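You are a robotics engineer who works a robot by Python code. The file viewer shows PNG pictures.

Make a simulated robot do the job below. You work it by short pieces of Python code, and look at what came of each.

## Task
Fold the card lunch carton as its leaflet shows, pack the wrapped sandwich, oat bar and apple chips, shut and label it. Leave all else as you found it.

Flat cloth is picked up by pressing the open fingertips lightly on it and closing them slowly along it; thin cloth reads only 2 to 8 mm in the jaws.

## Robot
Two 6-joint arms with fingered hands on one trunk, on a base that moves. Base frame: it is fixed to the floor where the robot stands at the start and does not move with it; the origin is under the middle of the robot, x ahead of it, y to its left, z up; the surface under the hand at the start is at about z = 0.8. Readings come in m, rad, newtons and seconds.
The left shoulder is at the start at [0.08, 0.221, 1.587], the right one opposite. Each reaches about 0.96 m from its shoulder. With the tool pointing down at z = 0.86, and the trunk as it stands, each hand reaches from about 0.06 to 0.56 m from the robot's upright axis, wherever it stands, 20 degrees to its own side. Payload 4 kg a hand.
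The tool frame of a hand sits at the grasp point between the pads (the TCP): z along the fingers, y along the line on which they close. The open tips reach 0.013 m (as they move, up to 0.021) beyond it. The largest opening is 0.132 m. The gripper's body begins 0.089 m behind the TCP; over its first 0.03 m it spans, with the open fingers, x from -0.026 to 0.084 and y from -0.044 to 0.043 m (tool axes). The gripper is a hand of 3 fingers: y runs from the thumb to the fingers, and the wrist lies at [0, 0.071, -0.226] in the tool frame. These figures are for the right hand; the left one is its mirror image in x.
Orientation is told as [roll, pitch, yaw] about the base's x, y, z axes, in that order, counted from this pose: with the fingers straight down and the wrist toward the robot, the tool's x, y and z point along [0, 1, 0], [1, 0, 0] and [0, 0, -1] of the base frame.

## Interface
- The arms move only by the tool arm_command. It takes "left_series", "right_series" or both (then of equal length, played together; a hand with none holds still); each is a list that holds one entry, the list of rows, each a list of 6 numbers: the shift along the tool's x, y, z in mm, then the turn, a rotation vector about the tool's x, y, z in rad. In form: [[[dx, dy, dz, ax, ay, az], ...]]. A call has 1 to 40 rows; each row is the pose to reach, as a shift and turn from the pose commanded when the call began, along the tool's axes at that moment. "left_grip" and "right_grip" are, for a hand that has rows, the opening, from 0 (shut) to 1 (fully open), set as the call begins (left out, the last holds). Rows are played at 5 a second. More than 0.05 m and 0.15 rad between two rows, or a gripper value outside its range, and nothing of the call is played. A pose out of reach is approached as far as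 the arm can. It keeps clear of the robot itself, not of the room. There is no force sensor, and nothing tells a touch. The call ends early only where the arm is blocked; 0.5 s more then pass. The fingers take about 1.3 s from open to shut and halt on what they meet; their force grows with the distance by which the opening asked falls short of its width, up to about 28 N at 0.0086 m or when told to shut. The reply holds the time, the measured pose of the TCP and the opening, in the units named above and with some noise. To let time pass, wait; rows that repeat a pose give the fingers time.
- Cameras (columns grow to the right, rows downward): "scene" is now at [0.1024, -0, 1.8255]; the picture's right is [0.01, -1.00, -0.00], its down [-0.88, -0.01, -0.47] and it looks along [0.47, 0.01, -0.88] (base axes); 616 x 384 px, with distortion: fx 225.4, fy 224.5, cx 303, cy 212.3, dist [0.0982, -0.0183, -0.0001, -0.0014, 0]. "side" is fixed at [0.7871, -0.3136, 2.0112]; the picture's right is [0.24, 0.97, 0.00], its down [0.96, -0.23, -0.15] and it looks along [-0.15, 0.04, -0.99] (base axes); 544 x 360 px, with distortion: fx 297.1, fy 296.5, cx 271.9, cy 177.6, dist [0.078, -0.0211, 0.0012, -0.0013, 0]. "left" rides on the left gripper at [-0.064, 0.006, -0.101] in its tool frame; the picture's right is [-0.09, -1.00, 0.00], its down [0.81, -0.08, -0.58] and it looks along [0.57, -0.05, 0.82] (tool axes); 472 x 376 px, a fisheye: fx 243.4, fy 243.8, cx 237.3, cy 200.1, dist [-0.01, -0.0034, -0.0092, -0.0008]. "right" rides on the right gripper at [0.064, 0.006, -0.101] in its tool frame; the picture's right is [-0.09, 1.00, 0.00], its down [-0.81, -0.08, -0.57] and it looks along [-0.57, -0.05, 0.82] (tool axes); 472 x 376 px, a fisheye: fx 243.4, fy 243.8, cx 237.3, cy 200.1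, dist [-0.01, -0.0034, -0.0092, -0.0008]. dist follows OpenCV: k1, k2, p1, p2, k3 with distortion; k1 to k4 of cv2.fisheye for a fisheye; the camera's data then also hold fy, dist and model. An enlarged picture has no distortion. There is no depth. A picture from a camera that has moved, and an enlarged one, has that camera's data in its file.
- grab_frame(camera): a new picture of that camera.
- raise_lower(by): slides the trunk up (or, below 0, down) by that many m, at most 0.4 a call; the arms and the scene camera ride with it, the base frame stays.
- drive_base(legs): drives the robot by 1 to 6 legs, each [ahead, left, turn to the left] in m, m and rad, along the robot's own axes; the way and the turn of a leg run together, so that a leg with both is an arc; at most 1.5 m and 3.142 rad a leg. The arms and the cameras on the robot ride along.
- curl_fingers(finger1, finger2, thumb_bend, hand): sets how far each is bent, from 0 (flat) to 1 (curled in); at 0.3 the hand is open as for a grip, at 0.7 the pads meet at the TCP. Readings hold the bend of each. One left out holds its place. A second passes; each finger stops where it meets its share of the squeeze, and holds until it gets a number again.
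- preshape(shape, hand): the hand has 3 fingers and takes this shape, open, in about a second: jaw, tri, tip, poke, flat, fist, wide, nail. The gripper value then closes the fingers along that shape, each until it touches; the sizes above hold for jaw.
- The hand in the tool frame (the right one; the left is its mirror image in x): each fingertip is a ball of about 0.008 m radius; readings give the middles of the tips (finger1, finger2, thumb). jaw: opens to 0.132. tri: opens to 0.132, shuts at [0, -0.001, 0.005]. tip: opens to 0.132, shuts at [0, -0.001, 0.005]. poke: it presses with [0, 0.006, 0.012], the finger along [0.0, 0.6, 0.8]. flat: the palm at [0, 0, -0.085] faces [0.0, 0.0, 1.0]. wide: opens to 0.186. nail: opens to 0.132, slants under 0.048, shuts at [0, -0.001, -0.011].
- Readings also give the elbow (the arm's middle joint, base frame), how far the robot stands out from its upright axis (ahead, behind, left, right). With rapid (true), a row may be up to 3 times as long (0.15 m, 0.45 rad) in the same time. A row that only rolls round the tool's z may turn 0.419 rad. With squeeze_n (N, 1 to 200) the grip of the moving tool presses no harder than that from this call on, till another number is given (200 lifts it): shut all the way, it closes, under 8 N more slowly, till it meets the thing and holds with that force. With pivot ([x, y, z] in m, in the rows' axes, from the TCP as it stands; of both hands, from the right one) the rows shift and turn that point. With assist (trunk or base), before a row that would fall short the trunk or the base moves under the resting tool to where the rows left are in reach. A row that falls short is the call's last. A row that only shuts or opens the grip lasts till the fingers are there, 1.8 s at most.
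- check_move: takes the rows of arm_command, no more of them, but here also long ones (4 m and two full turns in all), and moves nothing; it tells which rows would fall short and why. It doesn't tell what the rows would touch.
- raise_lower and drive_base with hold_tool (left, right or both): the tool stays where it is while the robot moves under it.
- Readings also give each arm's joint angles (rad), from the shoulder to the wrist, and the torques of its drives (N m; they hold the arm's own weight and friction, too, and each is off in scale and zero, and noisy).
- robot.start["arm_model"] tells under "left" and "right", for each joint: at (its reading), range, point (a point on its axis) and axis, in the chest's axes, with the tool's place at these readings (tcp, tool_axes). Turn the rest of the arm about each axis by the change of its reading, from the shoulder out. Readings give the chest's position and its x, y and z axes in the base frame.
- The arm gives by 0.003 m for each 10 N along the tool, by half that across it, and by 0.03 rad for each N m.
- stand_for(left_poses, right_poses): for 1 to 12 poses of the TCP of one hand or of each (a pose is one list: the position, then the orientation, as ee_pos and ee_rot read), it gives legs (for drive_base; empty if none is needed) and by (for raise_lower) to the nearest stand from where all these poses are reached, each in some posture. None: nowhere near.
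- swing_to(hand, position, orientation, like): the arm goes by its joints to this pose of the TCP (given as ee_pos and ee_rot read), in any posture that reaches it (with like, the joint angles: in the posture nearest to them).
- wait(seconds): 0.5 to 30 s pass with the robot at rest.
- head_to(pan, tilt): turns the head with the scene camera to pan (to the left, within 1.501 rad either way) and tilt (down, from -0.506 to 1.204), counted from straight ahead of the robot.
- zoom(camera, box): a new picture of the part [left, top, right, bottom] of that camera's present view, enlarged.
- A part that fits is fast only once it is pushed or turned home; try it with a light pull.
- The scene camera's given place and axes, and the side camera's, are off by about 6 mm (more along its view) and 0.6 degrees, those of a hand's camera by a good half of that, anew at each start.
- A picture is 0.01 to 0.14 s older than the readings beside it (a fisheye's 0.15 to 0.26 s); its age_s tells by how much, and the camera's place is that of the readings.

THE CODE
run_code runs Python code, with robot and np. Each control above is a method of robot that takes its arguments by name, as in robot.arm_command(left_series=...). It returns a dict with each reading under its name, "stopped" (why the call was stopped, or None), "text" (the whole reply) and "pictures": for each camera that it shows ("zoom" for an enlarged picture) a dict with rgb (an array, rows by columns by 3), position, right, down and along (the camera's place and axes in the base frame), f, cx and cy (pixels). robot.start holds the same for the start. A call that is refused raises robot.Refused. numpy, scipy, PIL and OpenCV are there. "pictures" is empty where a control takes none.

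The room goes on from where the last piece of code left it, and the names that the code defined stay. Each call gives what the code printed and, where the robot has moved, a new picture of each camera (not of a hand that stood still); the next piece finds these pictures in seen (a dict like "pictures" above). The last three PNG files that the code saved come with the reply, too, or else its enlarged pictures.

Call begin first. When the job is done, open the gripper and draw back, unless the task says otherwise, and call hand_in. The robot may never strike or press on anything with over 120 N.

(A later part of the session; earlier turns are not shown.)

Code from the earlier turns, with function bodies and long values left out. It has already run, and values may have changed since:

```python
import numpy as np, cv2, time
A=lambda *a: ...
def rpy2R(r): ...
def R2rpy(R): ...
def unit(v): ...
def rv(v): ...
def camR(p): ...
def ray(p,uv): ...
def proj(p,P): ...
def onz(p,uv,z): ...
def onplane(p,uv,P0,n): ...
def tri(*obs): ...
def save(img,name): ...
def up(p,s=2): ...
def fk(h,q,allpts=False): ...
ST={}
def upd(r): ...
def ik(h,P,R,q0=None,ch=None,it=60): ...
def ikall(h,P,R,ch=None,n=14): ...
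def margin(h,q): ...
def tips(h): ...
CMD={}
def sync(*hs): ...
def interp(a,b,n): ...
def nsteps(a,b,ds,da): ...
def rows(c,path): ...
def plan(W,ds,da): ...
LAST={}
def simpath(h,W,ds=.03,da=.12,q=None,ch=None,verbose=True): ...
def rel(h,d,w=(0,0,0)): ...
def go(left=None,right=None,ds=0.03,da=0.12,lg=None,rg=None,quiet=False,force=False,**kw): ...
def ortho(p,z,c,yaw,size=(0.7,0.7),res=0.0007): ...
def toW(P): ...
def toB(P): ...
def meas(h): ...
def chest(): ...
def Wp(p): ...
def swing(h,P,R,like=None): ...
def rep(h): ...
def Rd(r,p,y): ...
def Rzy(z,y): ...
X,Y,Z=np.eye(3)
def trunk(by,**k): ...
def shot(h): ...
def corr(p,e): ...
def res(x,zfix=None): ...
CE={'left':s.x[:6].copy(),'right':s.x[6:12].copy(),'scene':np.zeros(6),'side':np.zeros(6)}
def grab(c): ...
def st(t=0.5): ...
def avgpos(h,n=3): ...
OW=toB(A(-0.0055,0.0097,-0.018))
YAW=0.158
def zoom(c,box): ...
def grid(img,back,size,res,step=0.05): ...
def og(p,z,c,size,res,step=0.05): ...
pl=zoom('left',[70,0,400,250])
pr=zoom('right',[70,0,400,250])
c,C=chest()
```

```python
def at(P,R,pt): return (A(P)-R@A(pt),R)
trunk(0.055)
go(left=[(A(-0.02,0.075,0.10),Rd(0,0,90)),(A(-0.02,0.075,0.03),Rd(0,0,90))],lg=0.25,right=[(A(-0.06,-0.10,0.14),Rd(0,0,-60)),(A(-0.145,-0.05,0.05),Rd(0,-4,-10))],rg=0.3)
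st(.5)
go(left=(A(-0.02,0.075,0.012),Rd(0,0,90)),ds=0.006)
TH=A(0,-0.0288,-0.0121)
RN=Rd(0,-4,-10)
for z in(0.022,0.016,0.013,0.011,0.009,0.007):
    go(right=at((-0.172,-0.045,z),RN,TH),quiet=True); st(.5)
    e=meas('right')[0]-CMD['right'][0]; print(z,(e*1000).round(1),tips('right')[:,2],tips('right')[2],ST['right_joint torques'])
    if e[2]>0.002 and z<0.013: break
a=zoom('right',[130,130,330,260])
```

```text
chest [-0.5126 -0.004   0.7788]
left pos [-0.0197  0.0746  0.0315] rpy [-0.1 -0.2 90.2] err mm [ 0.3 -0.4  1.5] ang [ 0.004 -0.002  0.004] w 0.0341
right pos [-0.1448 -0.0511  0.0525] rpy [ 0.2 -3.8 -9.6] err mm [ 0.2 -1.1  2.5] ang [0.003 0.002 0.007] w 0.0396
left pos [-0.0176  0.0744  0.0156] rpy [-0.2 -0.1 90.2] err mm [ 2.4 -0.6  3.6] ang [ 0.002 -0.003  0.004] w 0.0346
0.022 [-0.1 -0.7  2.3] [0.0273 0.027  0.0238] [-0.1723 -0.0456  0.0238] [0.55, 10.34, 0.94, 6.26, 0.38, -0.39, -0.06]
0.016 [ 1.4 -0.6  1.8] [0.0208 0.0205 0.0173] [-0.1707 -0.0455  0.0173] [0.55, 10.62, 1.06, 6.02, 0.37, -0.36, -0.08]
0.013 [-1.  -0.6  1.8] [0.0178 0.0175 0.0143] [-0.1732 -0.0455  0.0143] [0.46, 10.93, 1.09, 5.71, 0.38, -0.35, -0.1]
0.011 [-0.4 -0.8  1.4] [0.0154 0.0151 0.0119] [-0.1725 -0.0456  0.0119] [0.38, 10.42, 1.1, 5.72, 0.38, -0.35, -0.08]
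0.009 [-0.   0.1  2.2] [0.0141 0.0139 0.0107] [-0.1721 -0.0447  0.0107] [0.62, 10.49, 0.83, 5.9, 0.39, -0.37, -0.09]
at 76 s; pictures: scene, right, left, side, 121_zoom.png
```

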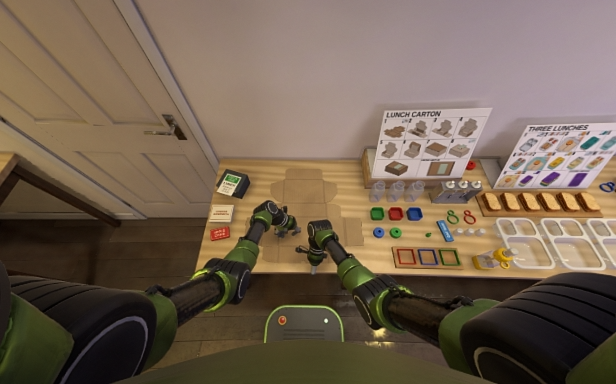

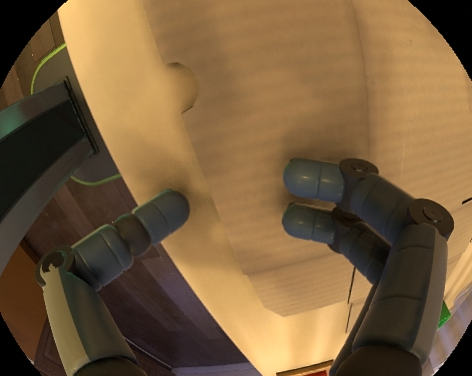

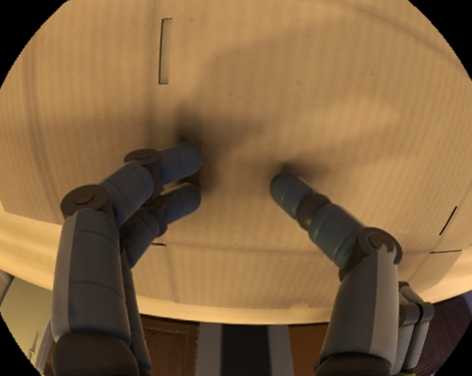

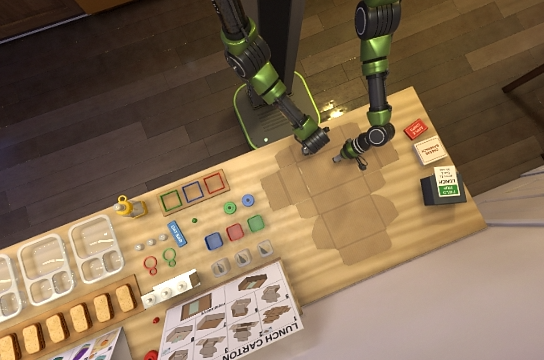

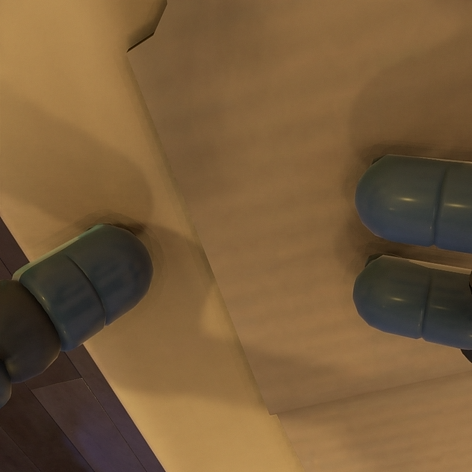

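```python
for z in(0.0075,0.006,0.0045):
    go(right=at((-0.172,-0.045,z),RN,TH),quiet=True); st(.5)
    e=meas('right')[0]-CMD['right'][0]; print(z,(e*1000).round(1),tips('right')[:,2],tips('right')[2],ST['right_joint torques'],ST['right_fingertips'][2])
for x in(-0.168,-0.164,-0.161,-0.158):
    go(right=at((x,-0.045,0.0055),RN,TH),quiet=True); st(.5)
    e=meas('right')[0]-CMD['right'][0]; print(x,(e*1000).round(1),tips('right')[:,2],tips('right')[2],ST['right_joint torques'],ST['right_fingertips'][2])
a=zoom('right',[130,150,250,260])
```

```text
0.0075 [-0.1 -1.   2. ] [0.0124 0.0122 0.009 ] [-0.1722 -0.0458  0.009 ] [0.63, 11.06, 1.01, 5.68, 0.38, -0.35, -0.09] [0.0003, -0.029, -0.0116]
0.006 [ 0.3 -0.   3.1] [0.012  0.0118 0.0086] [-0.1718 -0.0449  0.0086] [0.55, 11.19, 0.99, 5.3, 0.34, -0.17, -0.07] [0.0003, -0.029, -0.0116]
0.0045 [ 0.1 -0.   4.1] [0.0114 0.0112 0.0083] [-0.172  -0.0448  0.0083] [0.34, 9.72, 1.09, 5.19, 0.26, -0.01, -0.12] [0.0003, -0.029, -0.0116]
-0.168 [-0.3  0.2  3.5] [0.0118 0.0116 0.0087] [-0.1684 -0.0446  0.0087] [0.96, 10.92, 1.0, 5.65, -0.05, 0.17, -0.1] [0.0003, -0.029, -0.0116]
-0.164 [ 0.2 -0.5  2.3] [0.0106 0.0104 0.0075] [-0.1639 -0.0453  0.0075] [0.88, 11.06, 0.97, 4.63, -0.11, -0.07, -0.1] [0.0003, -0.029, -0.0116]
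-0.161 [-0.1 -0.3  3.4] [0.0117 0.0115 0.0086] [-0.1612 -0.0451  0.0086] [0.91, 10.88, 1.08, 5.6, -0.07, 0.16, -0.08] [0.0003, -0.029, -0.0116]
-0.158 [-1.6 -0.6  3. ] [0.0113 0.0111 0.0082] [-0.1596 -0.0454  0.0082] [0.88, 11.9, 1.05, 5.28, -0.21, 0.32, -0.12] [0.0003, -0.029, -0.0116]
at 84 s; pictures: scene, right, side, 137_zoom.png
```

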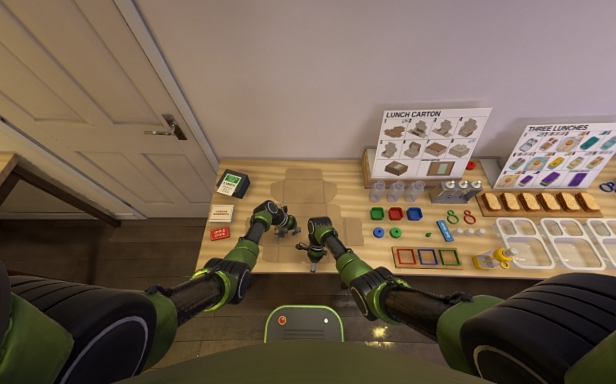

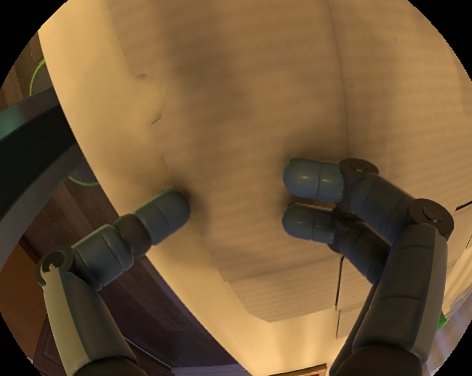

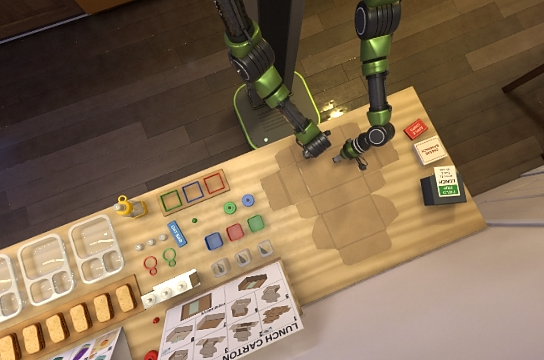

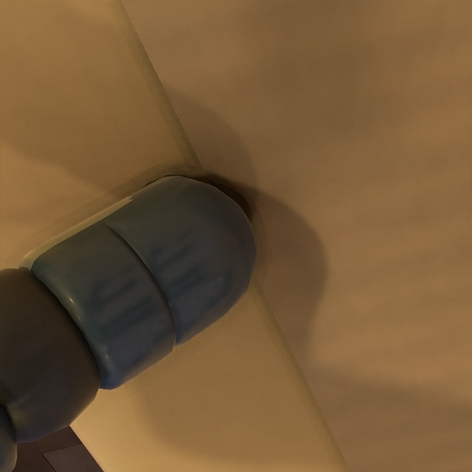

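```python
def arcF(al,r=0.0762): 
    a=np.radians(al); return at((-0.0765-r*np.cos(a)-0.005,-0.045,0.0062+r*np.sin(a)),RN,TH)
go(right=[arcF(a) for a in range(0,21,2)]); print(tips('right')[2],ST['right_joint torques'])
a=zoom('right',[100,100,300,300])
```

```text
right pos [-0.1242 -0.0518  0.0236] rpy [-0.  -3.9 -9.7] err mm [-0.3 -1.7  1.4] ang [0.    0.002 0.005] w 0.0397
[-0.1535 -0.0465  0.0332] [0.45, 10.82, 1.05, 6.46, 0.41, -0.41, -0.01]
at 87 s; pictures: scene, right, side, 140_zoom.png
```

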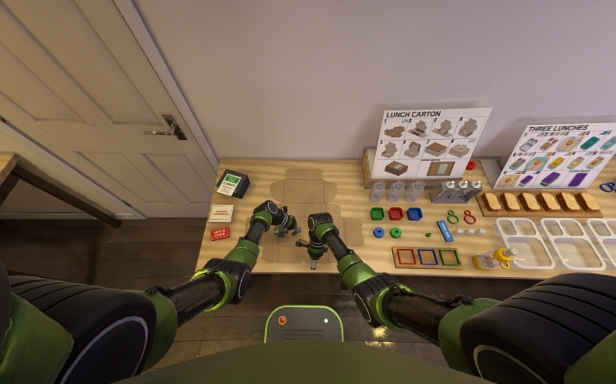

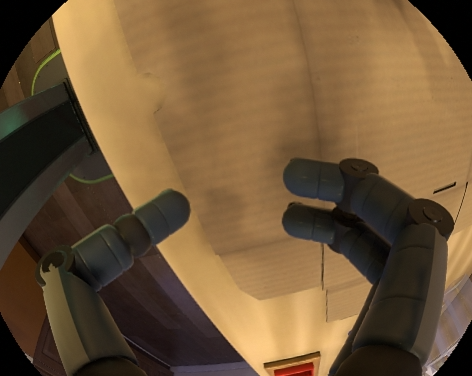

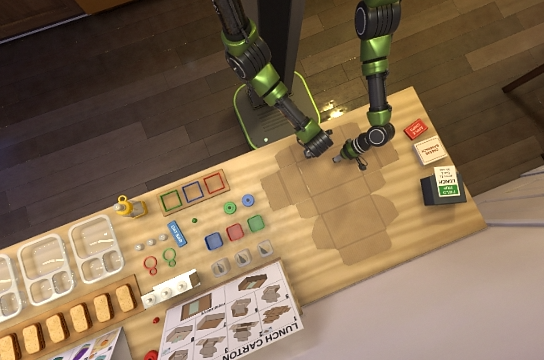

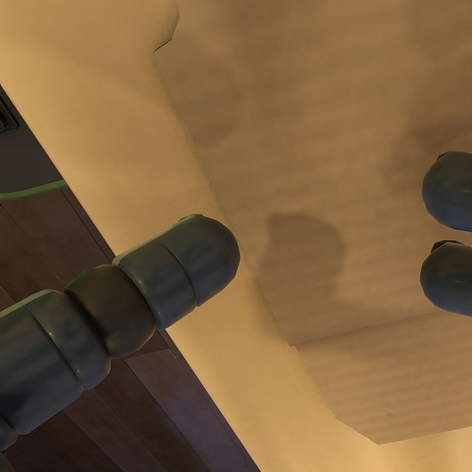

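```python
go(right=[at((-0.168,-0.045,0.02),RN,TH),at((-0.168,-0.045,0.005),RN,TH)],ds=0.008,quiet=True)
ims=[]
for x in(-0.162,-0.159,-0.157,-0.155,-0.153,-0.151):
    go(right=at((x,-0.045,0.005),RN,TH),quiet=True); st(.5)
    e=meas('right')[0]-CMD['right'][0]; print(x,(e*1000).round(1),tips('right')[:,2],tips('right')[2],ST['right_joint torques'],ST['right_fingertips'][2],meas('left')[0])
    ims.append(zoom('right',[140,150,240,250])['rgb'])
save(np.vstack([np.hstack(ims[:3]),np.hstack(ims[3:])]),'a.png')
```

```text
-0.162 [-0.3 -0.   5.2] [0.0129 0.0127 0.0103] [-0.1627 -0.0453  0.0103] [1.05, 11.19, 0.98, 4.32, -0.24, 0.49, -0.21] [-0.0002, -0.0292, -0.0119] [-0.0187  0.0743  0.0169]
-0.159 [-0.5 -1.1  4.1] [0.0119 0.0117 0.0089] [-0.1592 -0.0461  0.0089] [0.83, 10.91, 0.87, 5.47, -0.09, 0.28, -0.09] [0.0001, -0.0286, -0.0117] [-0.0186  0.0747  0.0166]
-0.157 [-1.4 -0.5  3.3] [0.0111 0.0109 0.0081] [-0.1581 -0.0456  0.0081] [0.97, 12.26, 0.96, 5.01, -0.17, 0.33, -0.12] [0.0001, -0.0286, -0.0117] [-0.0186  0.0747  0.0166]
-0.155 [-2.8 -1.4  3.7] [0.0114 0.0112 0.0086] [-0.1574 -0.0465  0.0086] [1.06, 13.1, 0.91, 5.64, -0.19, 0.56, -0.17] [0.0001, -0.0286, -0.0117] [-0.0186  0.0747  0.0167]
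-0.153 [-2.4 -0.8  3.6] [0.0113 0.0111 0.0098] [-0.1565 -0.0457  0.0098] [1.12, 14.25, 1.06, 6.01, -0.27, 0.87, -0.24] [0.0001, -0.03, -0.0131] [-0.0187  0.0747  0.0166]
-0.151 [-2.7 -1.3  5. ] [0.0127 0.0125 0.0107] [-0.1539 -0.0464  0.0107] [1.1, 15.05, 1.1, 6.98, -0.13, 1.17, -0.31] [0.0001, -0.0291, -0.0125] [-0.0178  0.0749  0.0157]
at 95 s; pictures: scene, right, side, a.png
```

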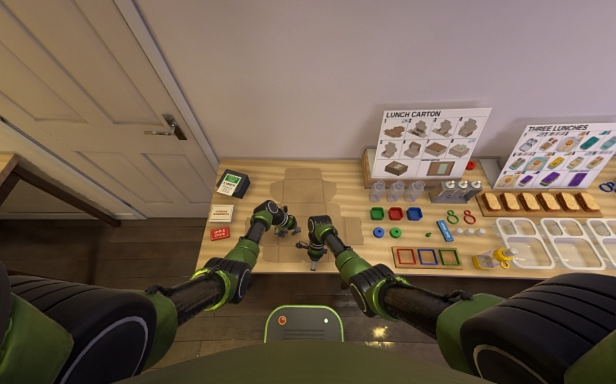

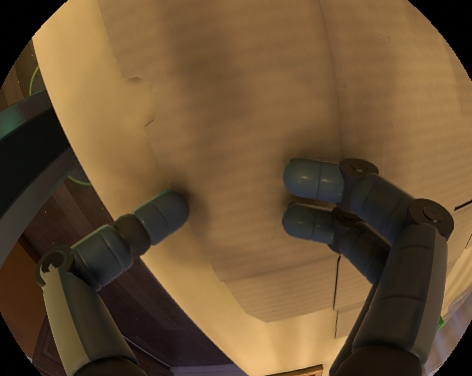

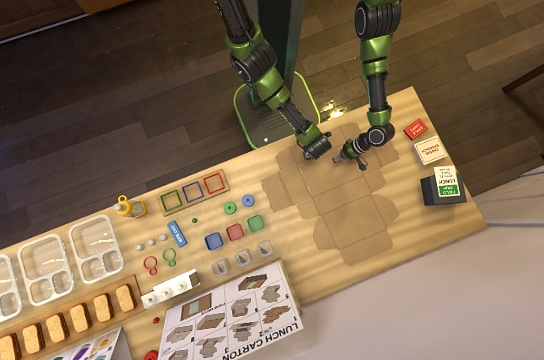

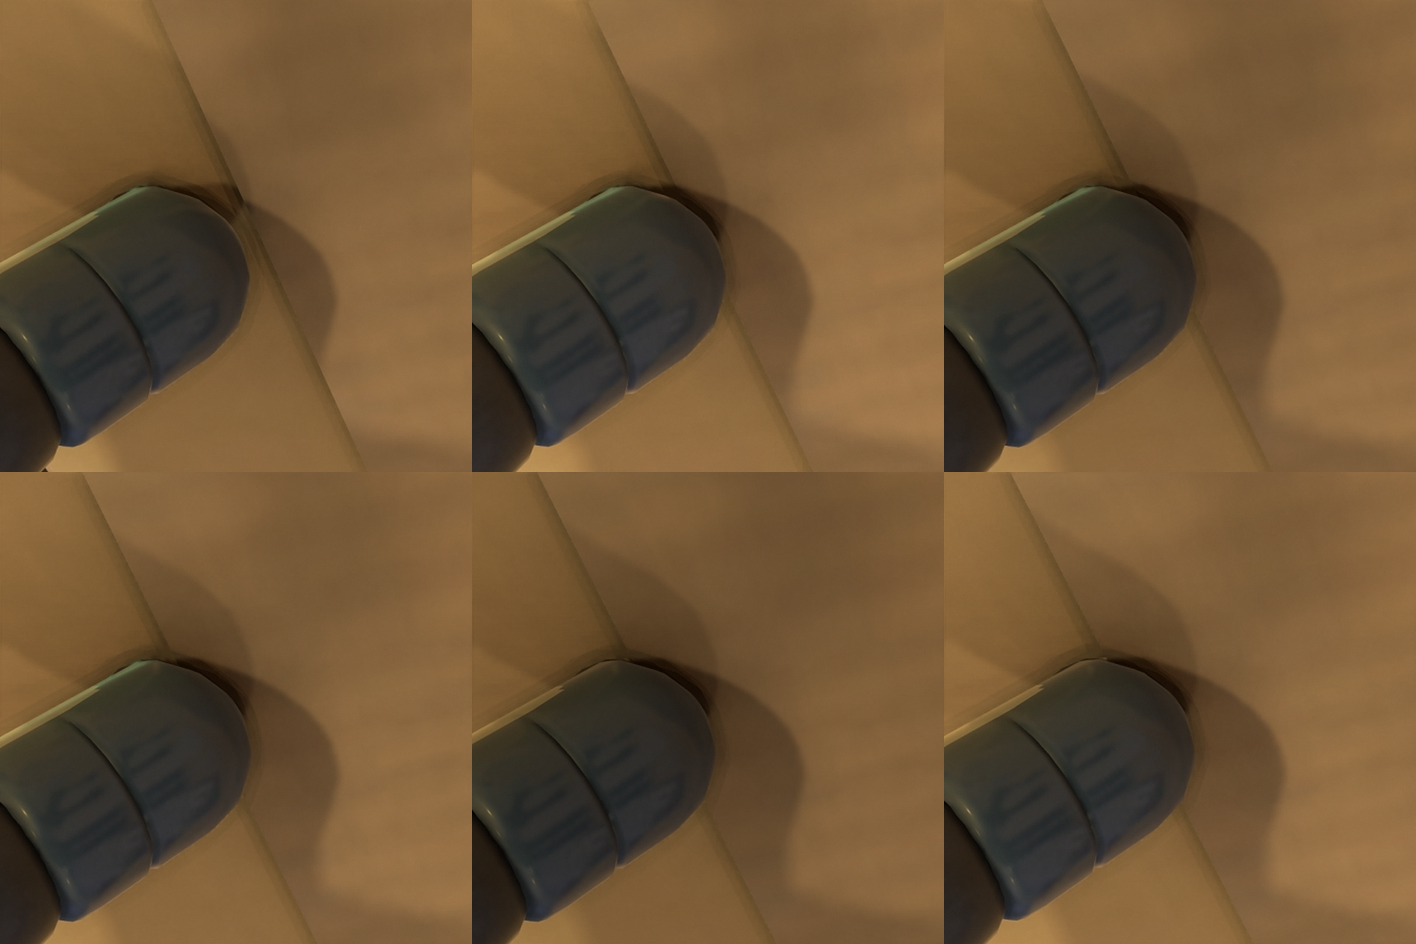

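```python
def arcF(al,r=0.073): 
    a=np.radians(al); return at((-0.0728-r*np.cos(a)-0.005,-0.045,0.005+r*np.sin(a)),RN,TH)
for al in(2,4,7,10):
    go(right=arcF(al),quiet=True); st(.5)
    e=meas('right')[0]-CMD['right'][0]; print(al,(e*1000).round(1),tips('right')[2],ST['right_joint torques'])
a=zoom('right',[100,100,300,300])
```

```text
2 [-2.2  0.   2.1] [-0.1514 -0.0449  0.0088] [1.03, 14.57, 0.8, 6.96, -0.08, 0.72, -0.22]
4 [-2.1 -0.2  0.9] [-0.1532 -0.0449  0.0105] [0.66, 14.35, 0.97, 7.5, 0.44, 0.14, -0.19]
7 [-2.   0.9  1.9] [-0.1519 -0.0446  0.016 ] [0.59, 11.4, 0.99, 5.84, 0.35, -0.35, -0.08]
10 [-0.4 -1.3  2.3] [-0.1497 -0.0467  0.0202] [0.5, 12.15, 1.15, 5.73, 0.39, -0.36, -0.09]
at 100 s; pictures: scene, right, side, 170_zoom.png
```

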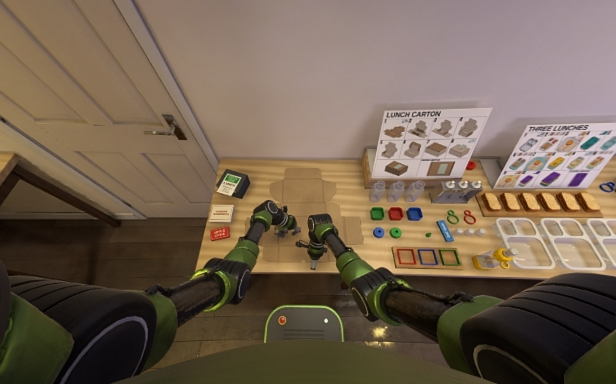

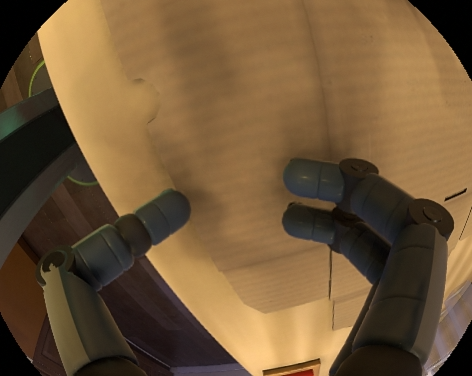

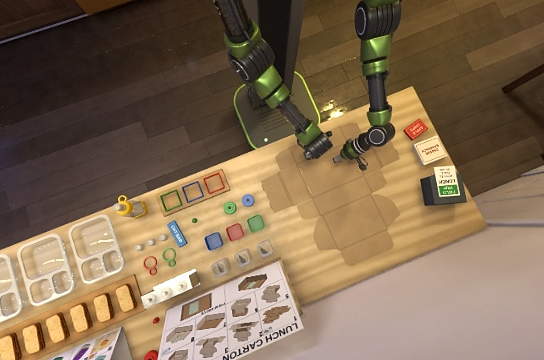

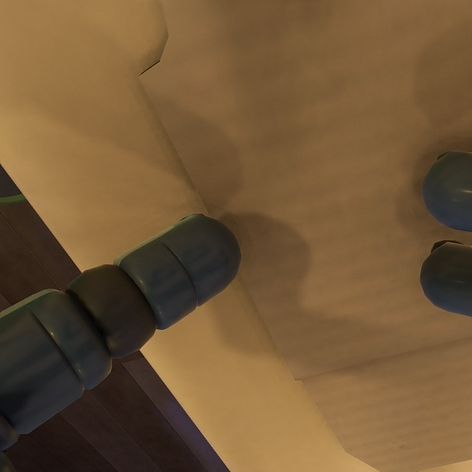

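```python
go(right=[rel('right',(0,0,.03)),(A(-0.12,-0.14,0.16),Rd(0,-40,-10))],quiet=True)
def toolcam(p,h):
    P,R=meas(h); q=dict(p); q['position']=R.T@(A(p['position'])-P)
    for k in('right','down','along'): q[k]=R.T@A(p[k])
    return q
FS={}
def rec(n):
    st(1.0); p=grab('right'); FS[n]=(toolcam(p,'right'),ST['right_fingertips'],ST['right_bend']); print(n,ST['right_fingertips'],ST['right_bend'])
for sh in('poke','flat','fist','wide','jaw'):
    upd(robot.preshape(shape=sh,hand='right')); rec(sh)
for g in(0.5,0.25,0.0):
    go(right=CMD['right'],rg=g,quiet=True); rec('jaw%.2f'%g)
ims=[FS[k][0]['rgb'] for k in FS]
save(np.vstack([np.hstack(ims[:4]),np.hstack(ims[4:])]),'a.png')
```

```text
poke [[0.0119, 0.0144, -0.022], [-0.0124, 0.0144, -0.0222], [0.0003, 0.0271, -0.0143]] [0.75, 0.75, 0.75]
flat [[0.0125, 0.0126, 0.0153], [-0.012, 0.0112, 0.0147], [0.0004, 0.0185, 0.0029]] [0.63, 0.63, 0.0]
fist [[0.0122, -0.0348, -0.0761], [-0.0119, -0.035, -0.0748], [-0.0005, -0.0011, 0.007]] [1.0, 1.0, 0.7]
wide [[0.012, -0.0592, -0.056], [-0.0115, -0.0604, -0.0564], [-0.0005, -0.0682, 0.007]] [1.0, 1.0, 0.21]
jaw [[0.0125, -0.0586, -0.0524], [-0.0128, -0.0591, -0.053], [0.0004, -0.0605, 0.0099]] [1.0, 1.0, 0.3]
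jaw0.50 [[0.0122, -0.0478, -0.0531], [-0.0121, -0.0481, -0.0517], [0.0, -0.0121, 0.0033]] [1.0, 1.0, 0.67]
jaw0.25 [[0.0125, -0.045, -0.0514], [-0.0121, -0.045, -0.0512], [0.0003, -0.0046, 0.0021]] [1.0, 1.0, 0.75]
jaw0.00 [[0.0122, -0.0304, -0.0181], [-0.0116, -0.0293, -0.0182], [0.0001, 0.0021, 0.0019]] [0.89, 0.9, 0.7]
at 136 s; pictures: scene, right, side, a.png
```

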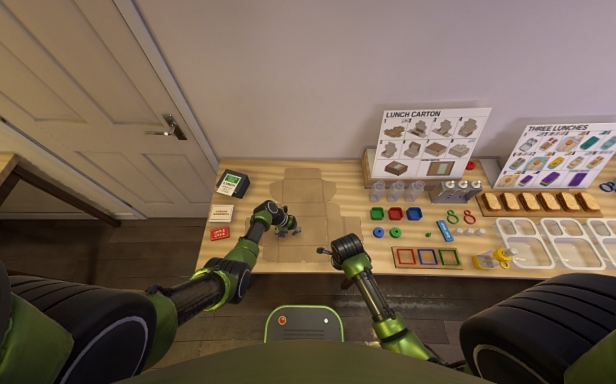

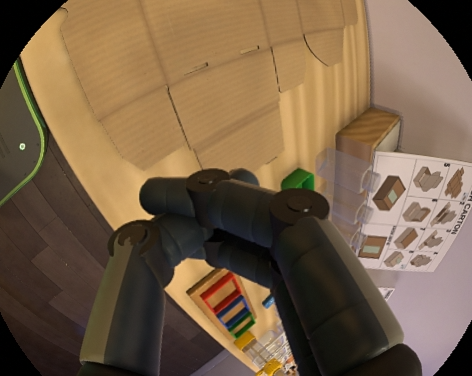

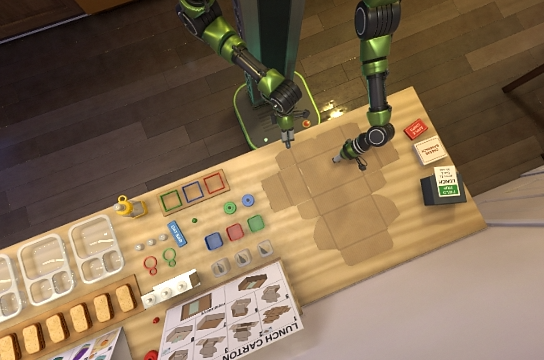

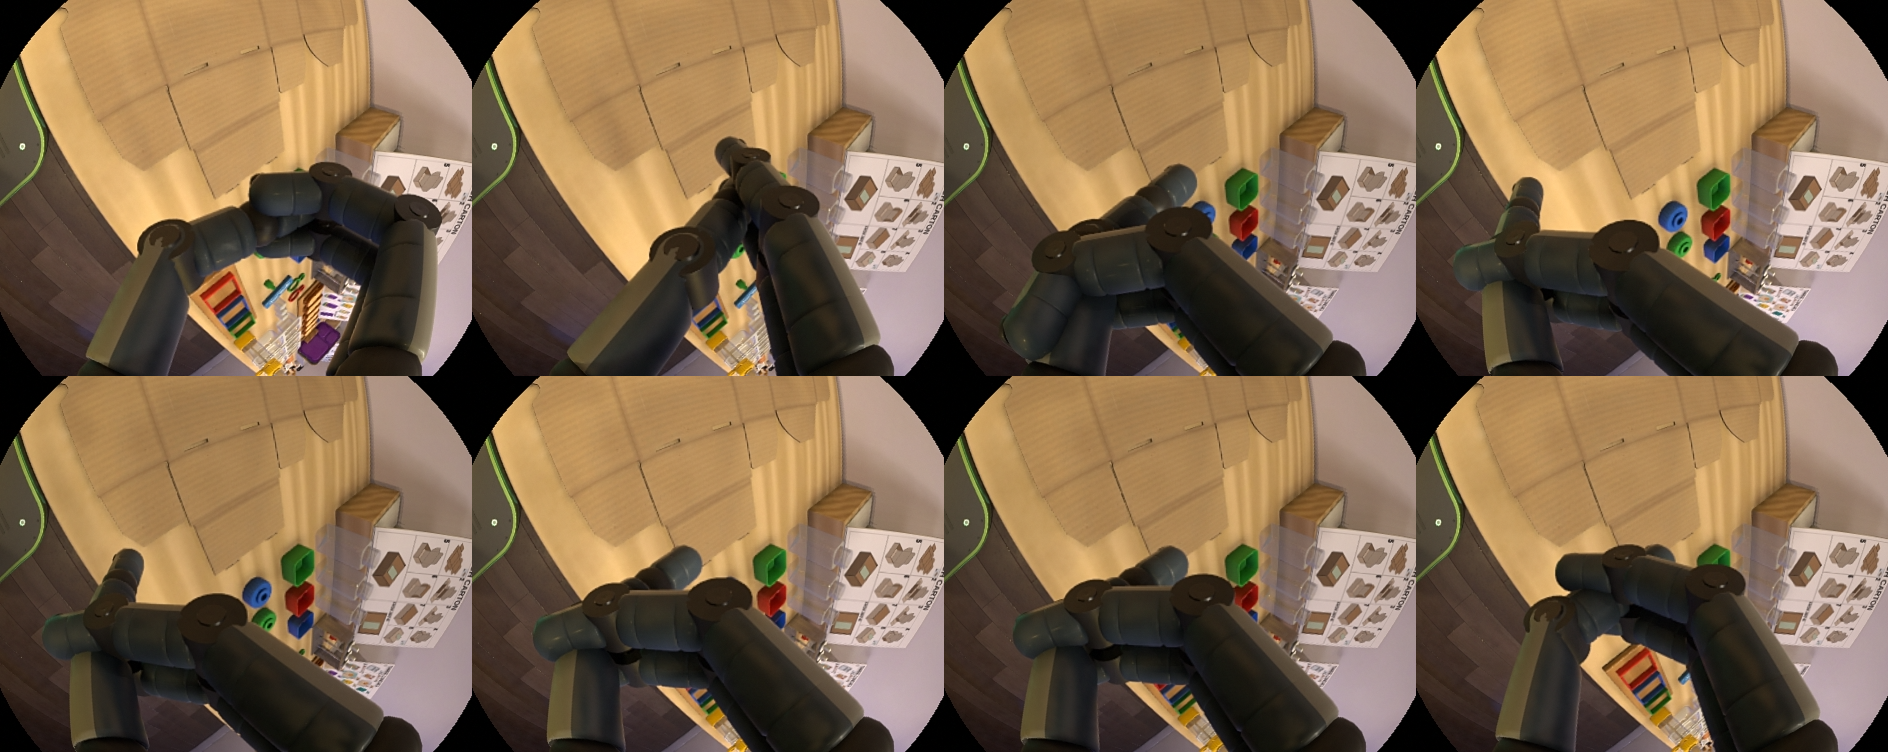

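```python
def curl(h,**k):
    r=upd(robot.curl_fingers(hand=h,**k)); print(k,ST[h+'_fingertips'],ST[h+'_bend'],r['stopped'])
curl('right',finger1=0.2,finger2=0.2)
st(1); print(ST['right_fingertips'],ST['right_bend'])
```

```text
{'finger1': 0.2, 'finger2': 0.2} [[0.0118, -0.029, -0.0205], [-0.0121, -0.031, -0.0209], [0.0001, 0.0021, 0.0019]] [0.91, 0.91, 0.7] None
[[0.0118, -0.029, -0.0205], [-0.0121, -0.031, -0.0209], [0.0001, 0.0021, 0.0019]] [0.91, 0.91, 0.7]
at 140 s; pictures: scene, right, side
```

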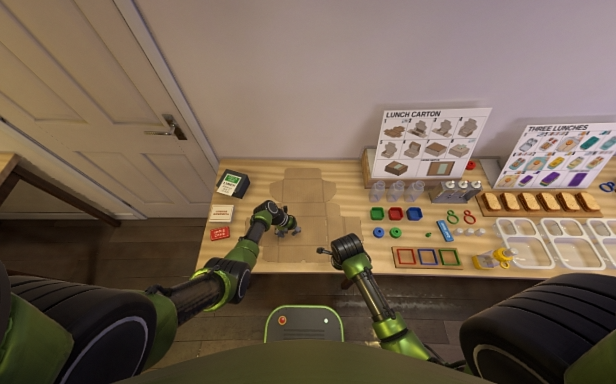

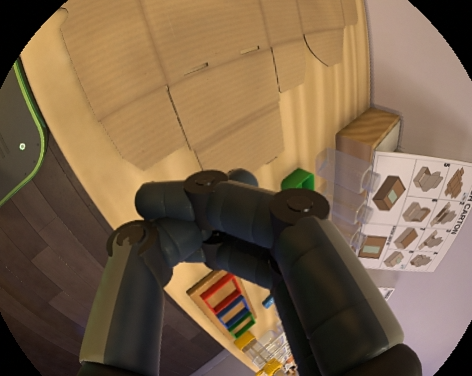

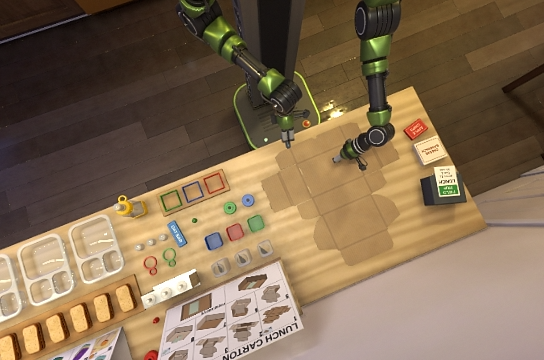

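```python
curl('right',thumb_bend=1.0,finger1=0.75,finger2=0.75)
curl('right',finger1=0.3,finger2=0.3)
st(1); print(ST['right_fingertips'],ST['right_bend'])
```

```text
{'thumb_bend': 1.0, 'finger1': 0.75, 'finger2': 0.75} [[0.0117, -0.0278, -0.0214], [-0.0112, -0.028, -0.0212], [0.0004, 0.0084, -0.0033]] [0.9, 0.91, 0.74] None
{'finger1': 0.3, 'finger2': 0.3} [[0.0124, -0.0262, -0.0236], [-0.012, -0.0257, -0.0243], [0.0001, 0.0105, -0.0052]] [0.91, 0.91, 0.76] None
[[0.0124, -0.0262, -0.0236], [-0.012, -0.0257, -0.0243], [0.0001, 0.0105, -0.0052]] [0.91, 0.91, 0.77]
at 143 s; pictures: scene, side
```

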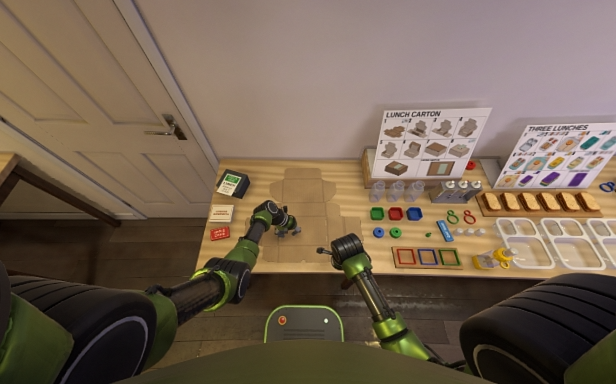

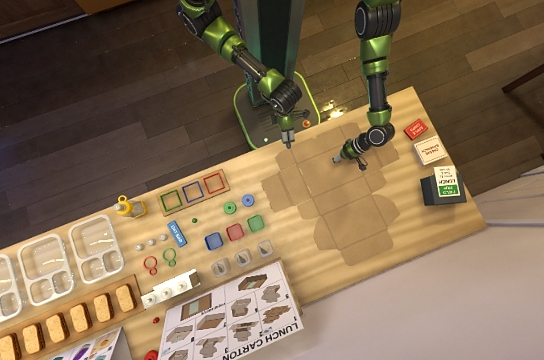

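```python
a=zoom('right',[80,130,400,370])
b=zoom('side',[265,100,315,160])
for i in range(4):
    curl('right',thumb_bend=1.0,finger1=0.0,finger2=0.0)
print(LAST['r']['text'][-600:])
c=grab('right')
```

```text
{'thumb_bend': 1.0, 'finger1': 0.0, 'finger2': 0.0} [[0.0121, -0.0253, -0.0235], [-0.012, -0.0257, -0.0243], [0.0001, 0.0105, -0.0052]] [0.91, 0.91, 0.77] None
{'thumb_bend': 1.0, 'finger1': 0.0, 'finger2': 0.0} [[0.0121, -0.0253, -0.0235], [-0.012, -0.0257, -0.0243], [0.0001, 0.0105, -0.0052]] [0.91, 0.91, 0.77] None
{'thumb_bend': 1.0, 'finger1': 0.0, 'finger2': 0.0} [[0.0124, -0.0253, -0.0226], [-0.0113, -0.0244, -0.0228], [0.0002, 0.012, -0.0051]] [0.9, 0.9, 0.78] None
{'thumb_bend': 1.0, 'finger1': 0.0, 'finger2': 0.0} [[0.0119, -0.0239, -0.0235], [-0.0125, -0.0242, -0.0244], [-0.0002, 0.0118, -0.0073]] [0.9, 0.9, 0.8] None
 -0.0181], [-0.0116, -0.0293, -0.0182], [0.0001, 0.0021, 0.0019]]
right_joint angles: [-0.422, -0.353, 0.0, 1.936, -0.003, -1.587, 0.581]
right_joint torques: [0.61, 1.95, 0.92, 7.76, -0.04, 0.03, -0.08]
right_elbow: [0.148, -0.3716, 1.2147]
right joints allow a turn about the tool's z of: [2.094, -3.84]
trunk travel left (down, up): [-0.834, 0.006]
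robot x, y, heading: [0.1126, -0.1173, 0.149]
stands out: [0.586, 0.29, 0.303, 0.326]
chest position: [0.1137, -0.1142, 1.5795]
chest axes: [[0.9889, 0.1485, -0.0009], [-0.1485, 0.9889, 0.0002], [0.001, -0.0001, 1.0]]
head pan, tilt: [0.012, 1.082]
at 148 s; pictures: scene, side, 205_zoom.png, 206_zoom.png
```

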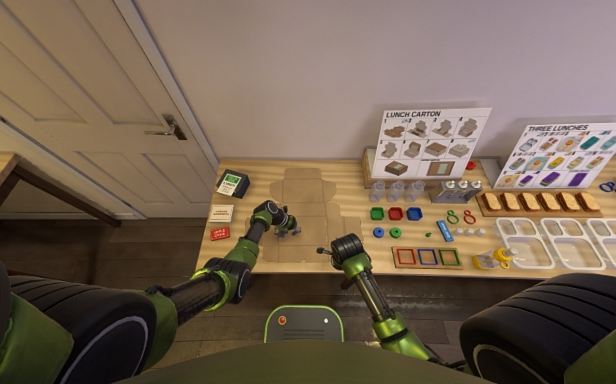

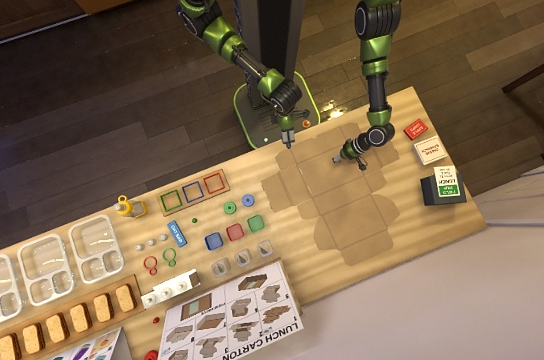

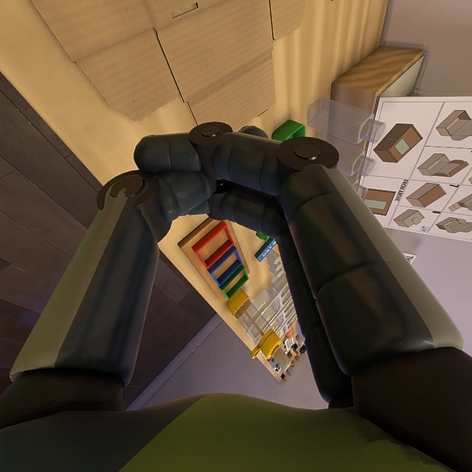

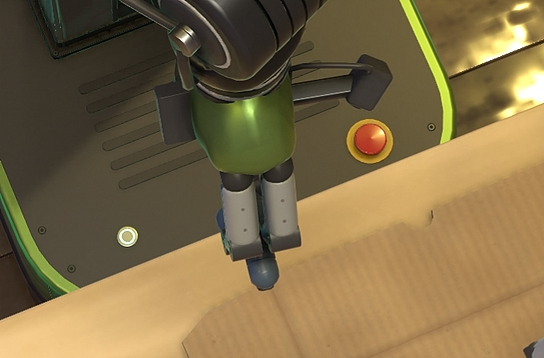

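```python
def ft(h='right'): print(round(ST['t'],1),(A(ST[h+'_fingertips'])*1000).round(0).tolist(),ST[h+'_bend'],ST[h+'_grip_width'])
go(right=CMD['right'],rg=1.0,quiet=True,squeeze_n=200); ft()
for i in range(5): st(1.5); ft()
save(grab('right')['rgb'],'a.png')
```

```text
149.0 [[12.0, 75.0, 6.0], [-12.0, 74.0, 5.0], [-0.0, -75.0, 6.0]] [0.29, 0.3, 0.24] 0.1318
150.5 [[12.0, 75.0, 6.0], [-12.0, 74.0, 5.0], [0.0, -75.0, 4.0]] [0.29, 0.3, 0.3] 0.1316
152.0 [[12.0, 75.0, 6.0], [-12.0, 74.0, 5.0], [0.0, -75.0, 4.0]] [0.29, 0.3, 0.3] 0.1316
153.5 [[12.0, 75.0, 6.0], [-12.0, 74.0, 5.0], [0.0, -75.0, 4.0]] [0.29, 0.3, 0.3] 0.1316
155.0 [[12.0, 75.0, 6.0], [-12.0, 74.0, 5.0], [0.0, -75.0, 4.0]] [0.29, 0.3, 0.3] 0.1316
156.5 [[12.0, 75.0, 6.0], [-12.0, 74.0, 5.0], [0.0, -75.0, 4.0]] [0.29, 0.3, 0.3] 0.1316
at 157 s; pictures: scene, right, side, a.png
```

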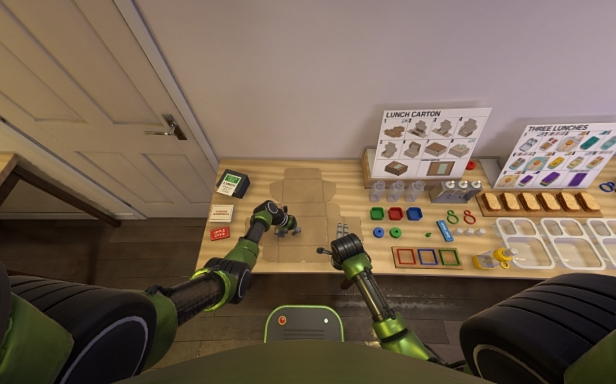

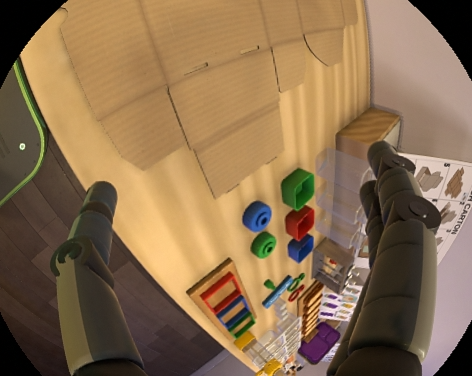

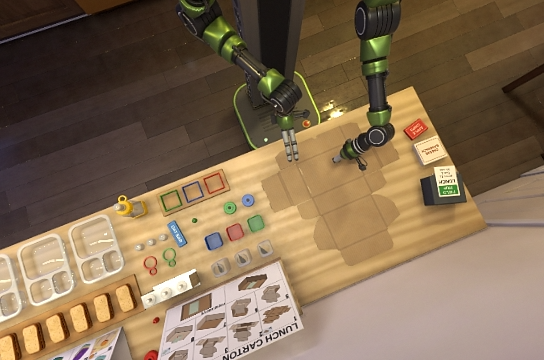

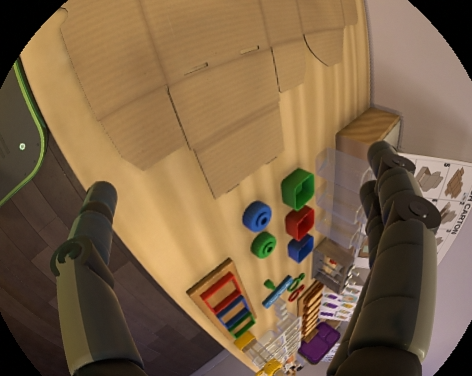

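```python
FS={}
rec('jaw1')
for g in(0.6,0.3,0.06):
    go(right=CMD['right'],rg=g,quiet=True); rec('jaw%.2f'%g)
go(right=CMD['right'],rg=1,quiet=True); st(1)
upd(robot.preshape(shape='flat',hand='right')); rec('flat')
upd(robot.preshape(shape='wide',hand='right')); rec('wide')
upd(robot.preshape(shape='jaw',hand='right')); st(1); ft()
ims=[FS[k][0]['rgb'] for k in FS]
save(np.vstack([np.hstack(ims[:3]),np.hstack(ims[3:])]),'a.png')
```

```text
jaw1 [[0.0118, 0.0746, 0.006], [-0.0122, 0.0738, 0.0052], [0.0002, -0.0753, 0.0043]] [0.29, 0.3, 0.3]
jaw0.60 [[0.0117, 0.0475, 0.0051], [-0.0123, 0.0472, 0.0054], [-0.0004, -0.0482, 0.0038]] [0.46, 0.46, 0.46]
jaw0.30 [[0.0124, 0.0276, 0.0052], [-0.0121, 0.0276, 0.0046], [0.0008, -0.0293, 0.004]] [0.58, 0.58, 0.58]
jaw0.06 [[0.0123, 0.0123, 0.0041], [-0.012, 0.0125, 0.0054], [0.0004, -0.013, 0.0044]] [0.68, 0.68, 0.68]
flat [[0.0122, 0.0277, 0.0173], [-0.0122, 0.0266, 0.0154], [0.0003, 0.024, 0.0003]] [0.54, 0.55, 0.0]
wide [[0.0118, 0.1027, -0.0116], [-0.0133, 0.103, -0.0128], [-0.0002, -0.102, -0.0144]] [0.02, 0.01, 0.21]
173.7 [[12.0, 74.0, 5.0], [-12.0, 74.0, 5.0], [-0.0, -75.0, 4.0]] [0.3, 0.3, 0.25] 0.1314
at 174 s; pictures: scene, side, a.png
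```

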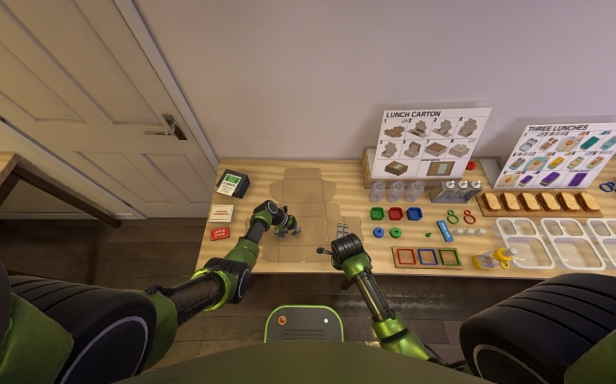

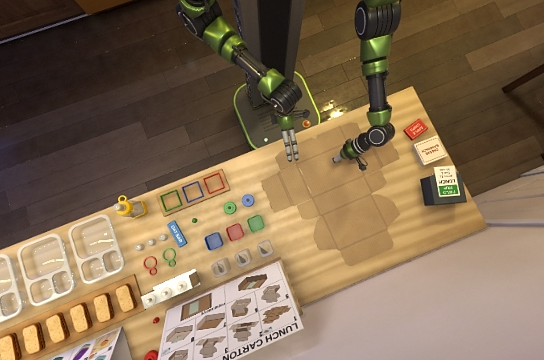

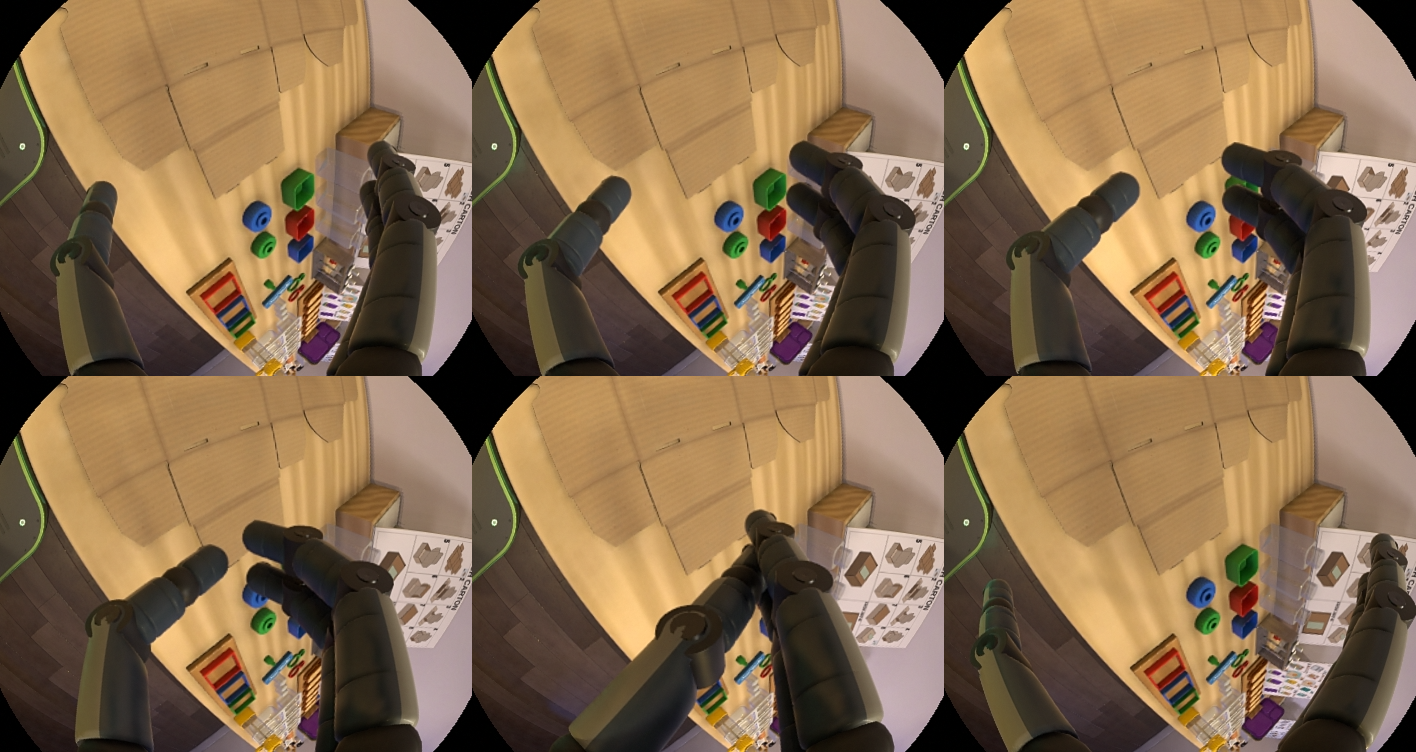

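```python
px={'jaw1':[(421,208),(398,162),(70,253)],'jaw0.60':[(422,207),(374,161),(64,256)],'jaw0.30':[(402,205),(341,159),(83,250)],'jaw0.06':[(369,201),(305,157),(108,243)]}
for k,v in px.items():
    p=FS[k][0]
    print(k,onplane(p,v[0],(0.0225,0,0),X)[0],onplane(p,v[1],(0.0215,0,0),X)[0],onplane(p,v[2],(0.0115,0,0),X)[0], FS[k][1][0])
p=FS['jaw1'][0]; print(onplane(p,[(385,370),(110,375)],(0.02,0,0),X))
for h in('left','right'):
    P,R,pts,ax=fk(h,ST[h+'_joint angles'],True); print((pts-P)@R)
b=zoom('side',[255,60,335,170])
b=zoom('scene',[240,185,400,290])
```

```text
jaw1 [ 0.0225  0.0566 -0.0532] [ 0.0215  0.0673 -0.0221] [ 0.0115 -0.0596 -0.052 ] [0.0118, 0.0746, 0.006]
jaw0.60 [ 0.0225  0.0574 -0.0528] [ 0.0215  0.0556 -0.0209] [ 0.0115 -0.0616 -0.0539] [0.0117, 0.0475, 0.0051]
jaw0.30 [ 0.0225  0.0499 -0.0511] [ 0.0215  0.0415 -0.0187] [ 0.0115 -0.0535 -0.0506] [0.0124, 0.0276, 0.0052]
jaw0.06 [ 0.0225  0.0394 -0.0478] [ 0.0215  0.0275 -0.0158] [ 0.0115 -0.0438 -0.047 ] [0.0123, 0.0123, 0.0041]
[[ 0.02    0.0268 -0.0927]
 [ 0.02   -0.0226 -0.0916]]
[[ 0.4099  0.1432 -0.8687]
 [ 0.4104  0.1432 -0.765 ]
 [ 0.3841  0.1385 -0.6557]
 [ 0.2862  0.1211 -0.4099]
 [ 0.2058  0.107  -0.3276]
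 [ 0.      0.0706 -0.2256]
 [ 0.      0.0257 -0.172 ]]
[[-0.1388  0.2333 -0.7437]
 [-0.1383  0.1668 -0.6643]
 [-0.1591  0.0741 -0.604 ]
 [-0.1882 -0.1278 -0.4345]
 [-0.1277 -0.0807 -0.3478]
 [-0.      0.0707 -0.2257]
 [-0.0001  0.0257 -0.172 ]]
at 174 s; pictures: 243_zoom.png, 244_zoom.png
```

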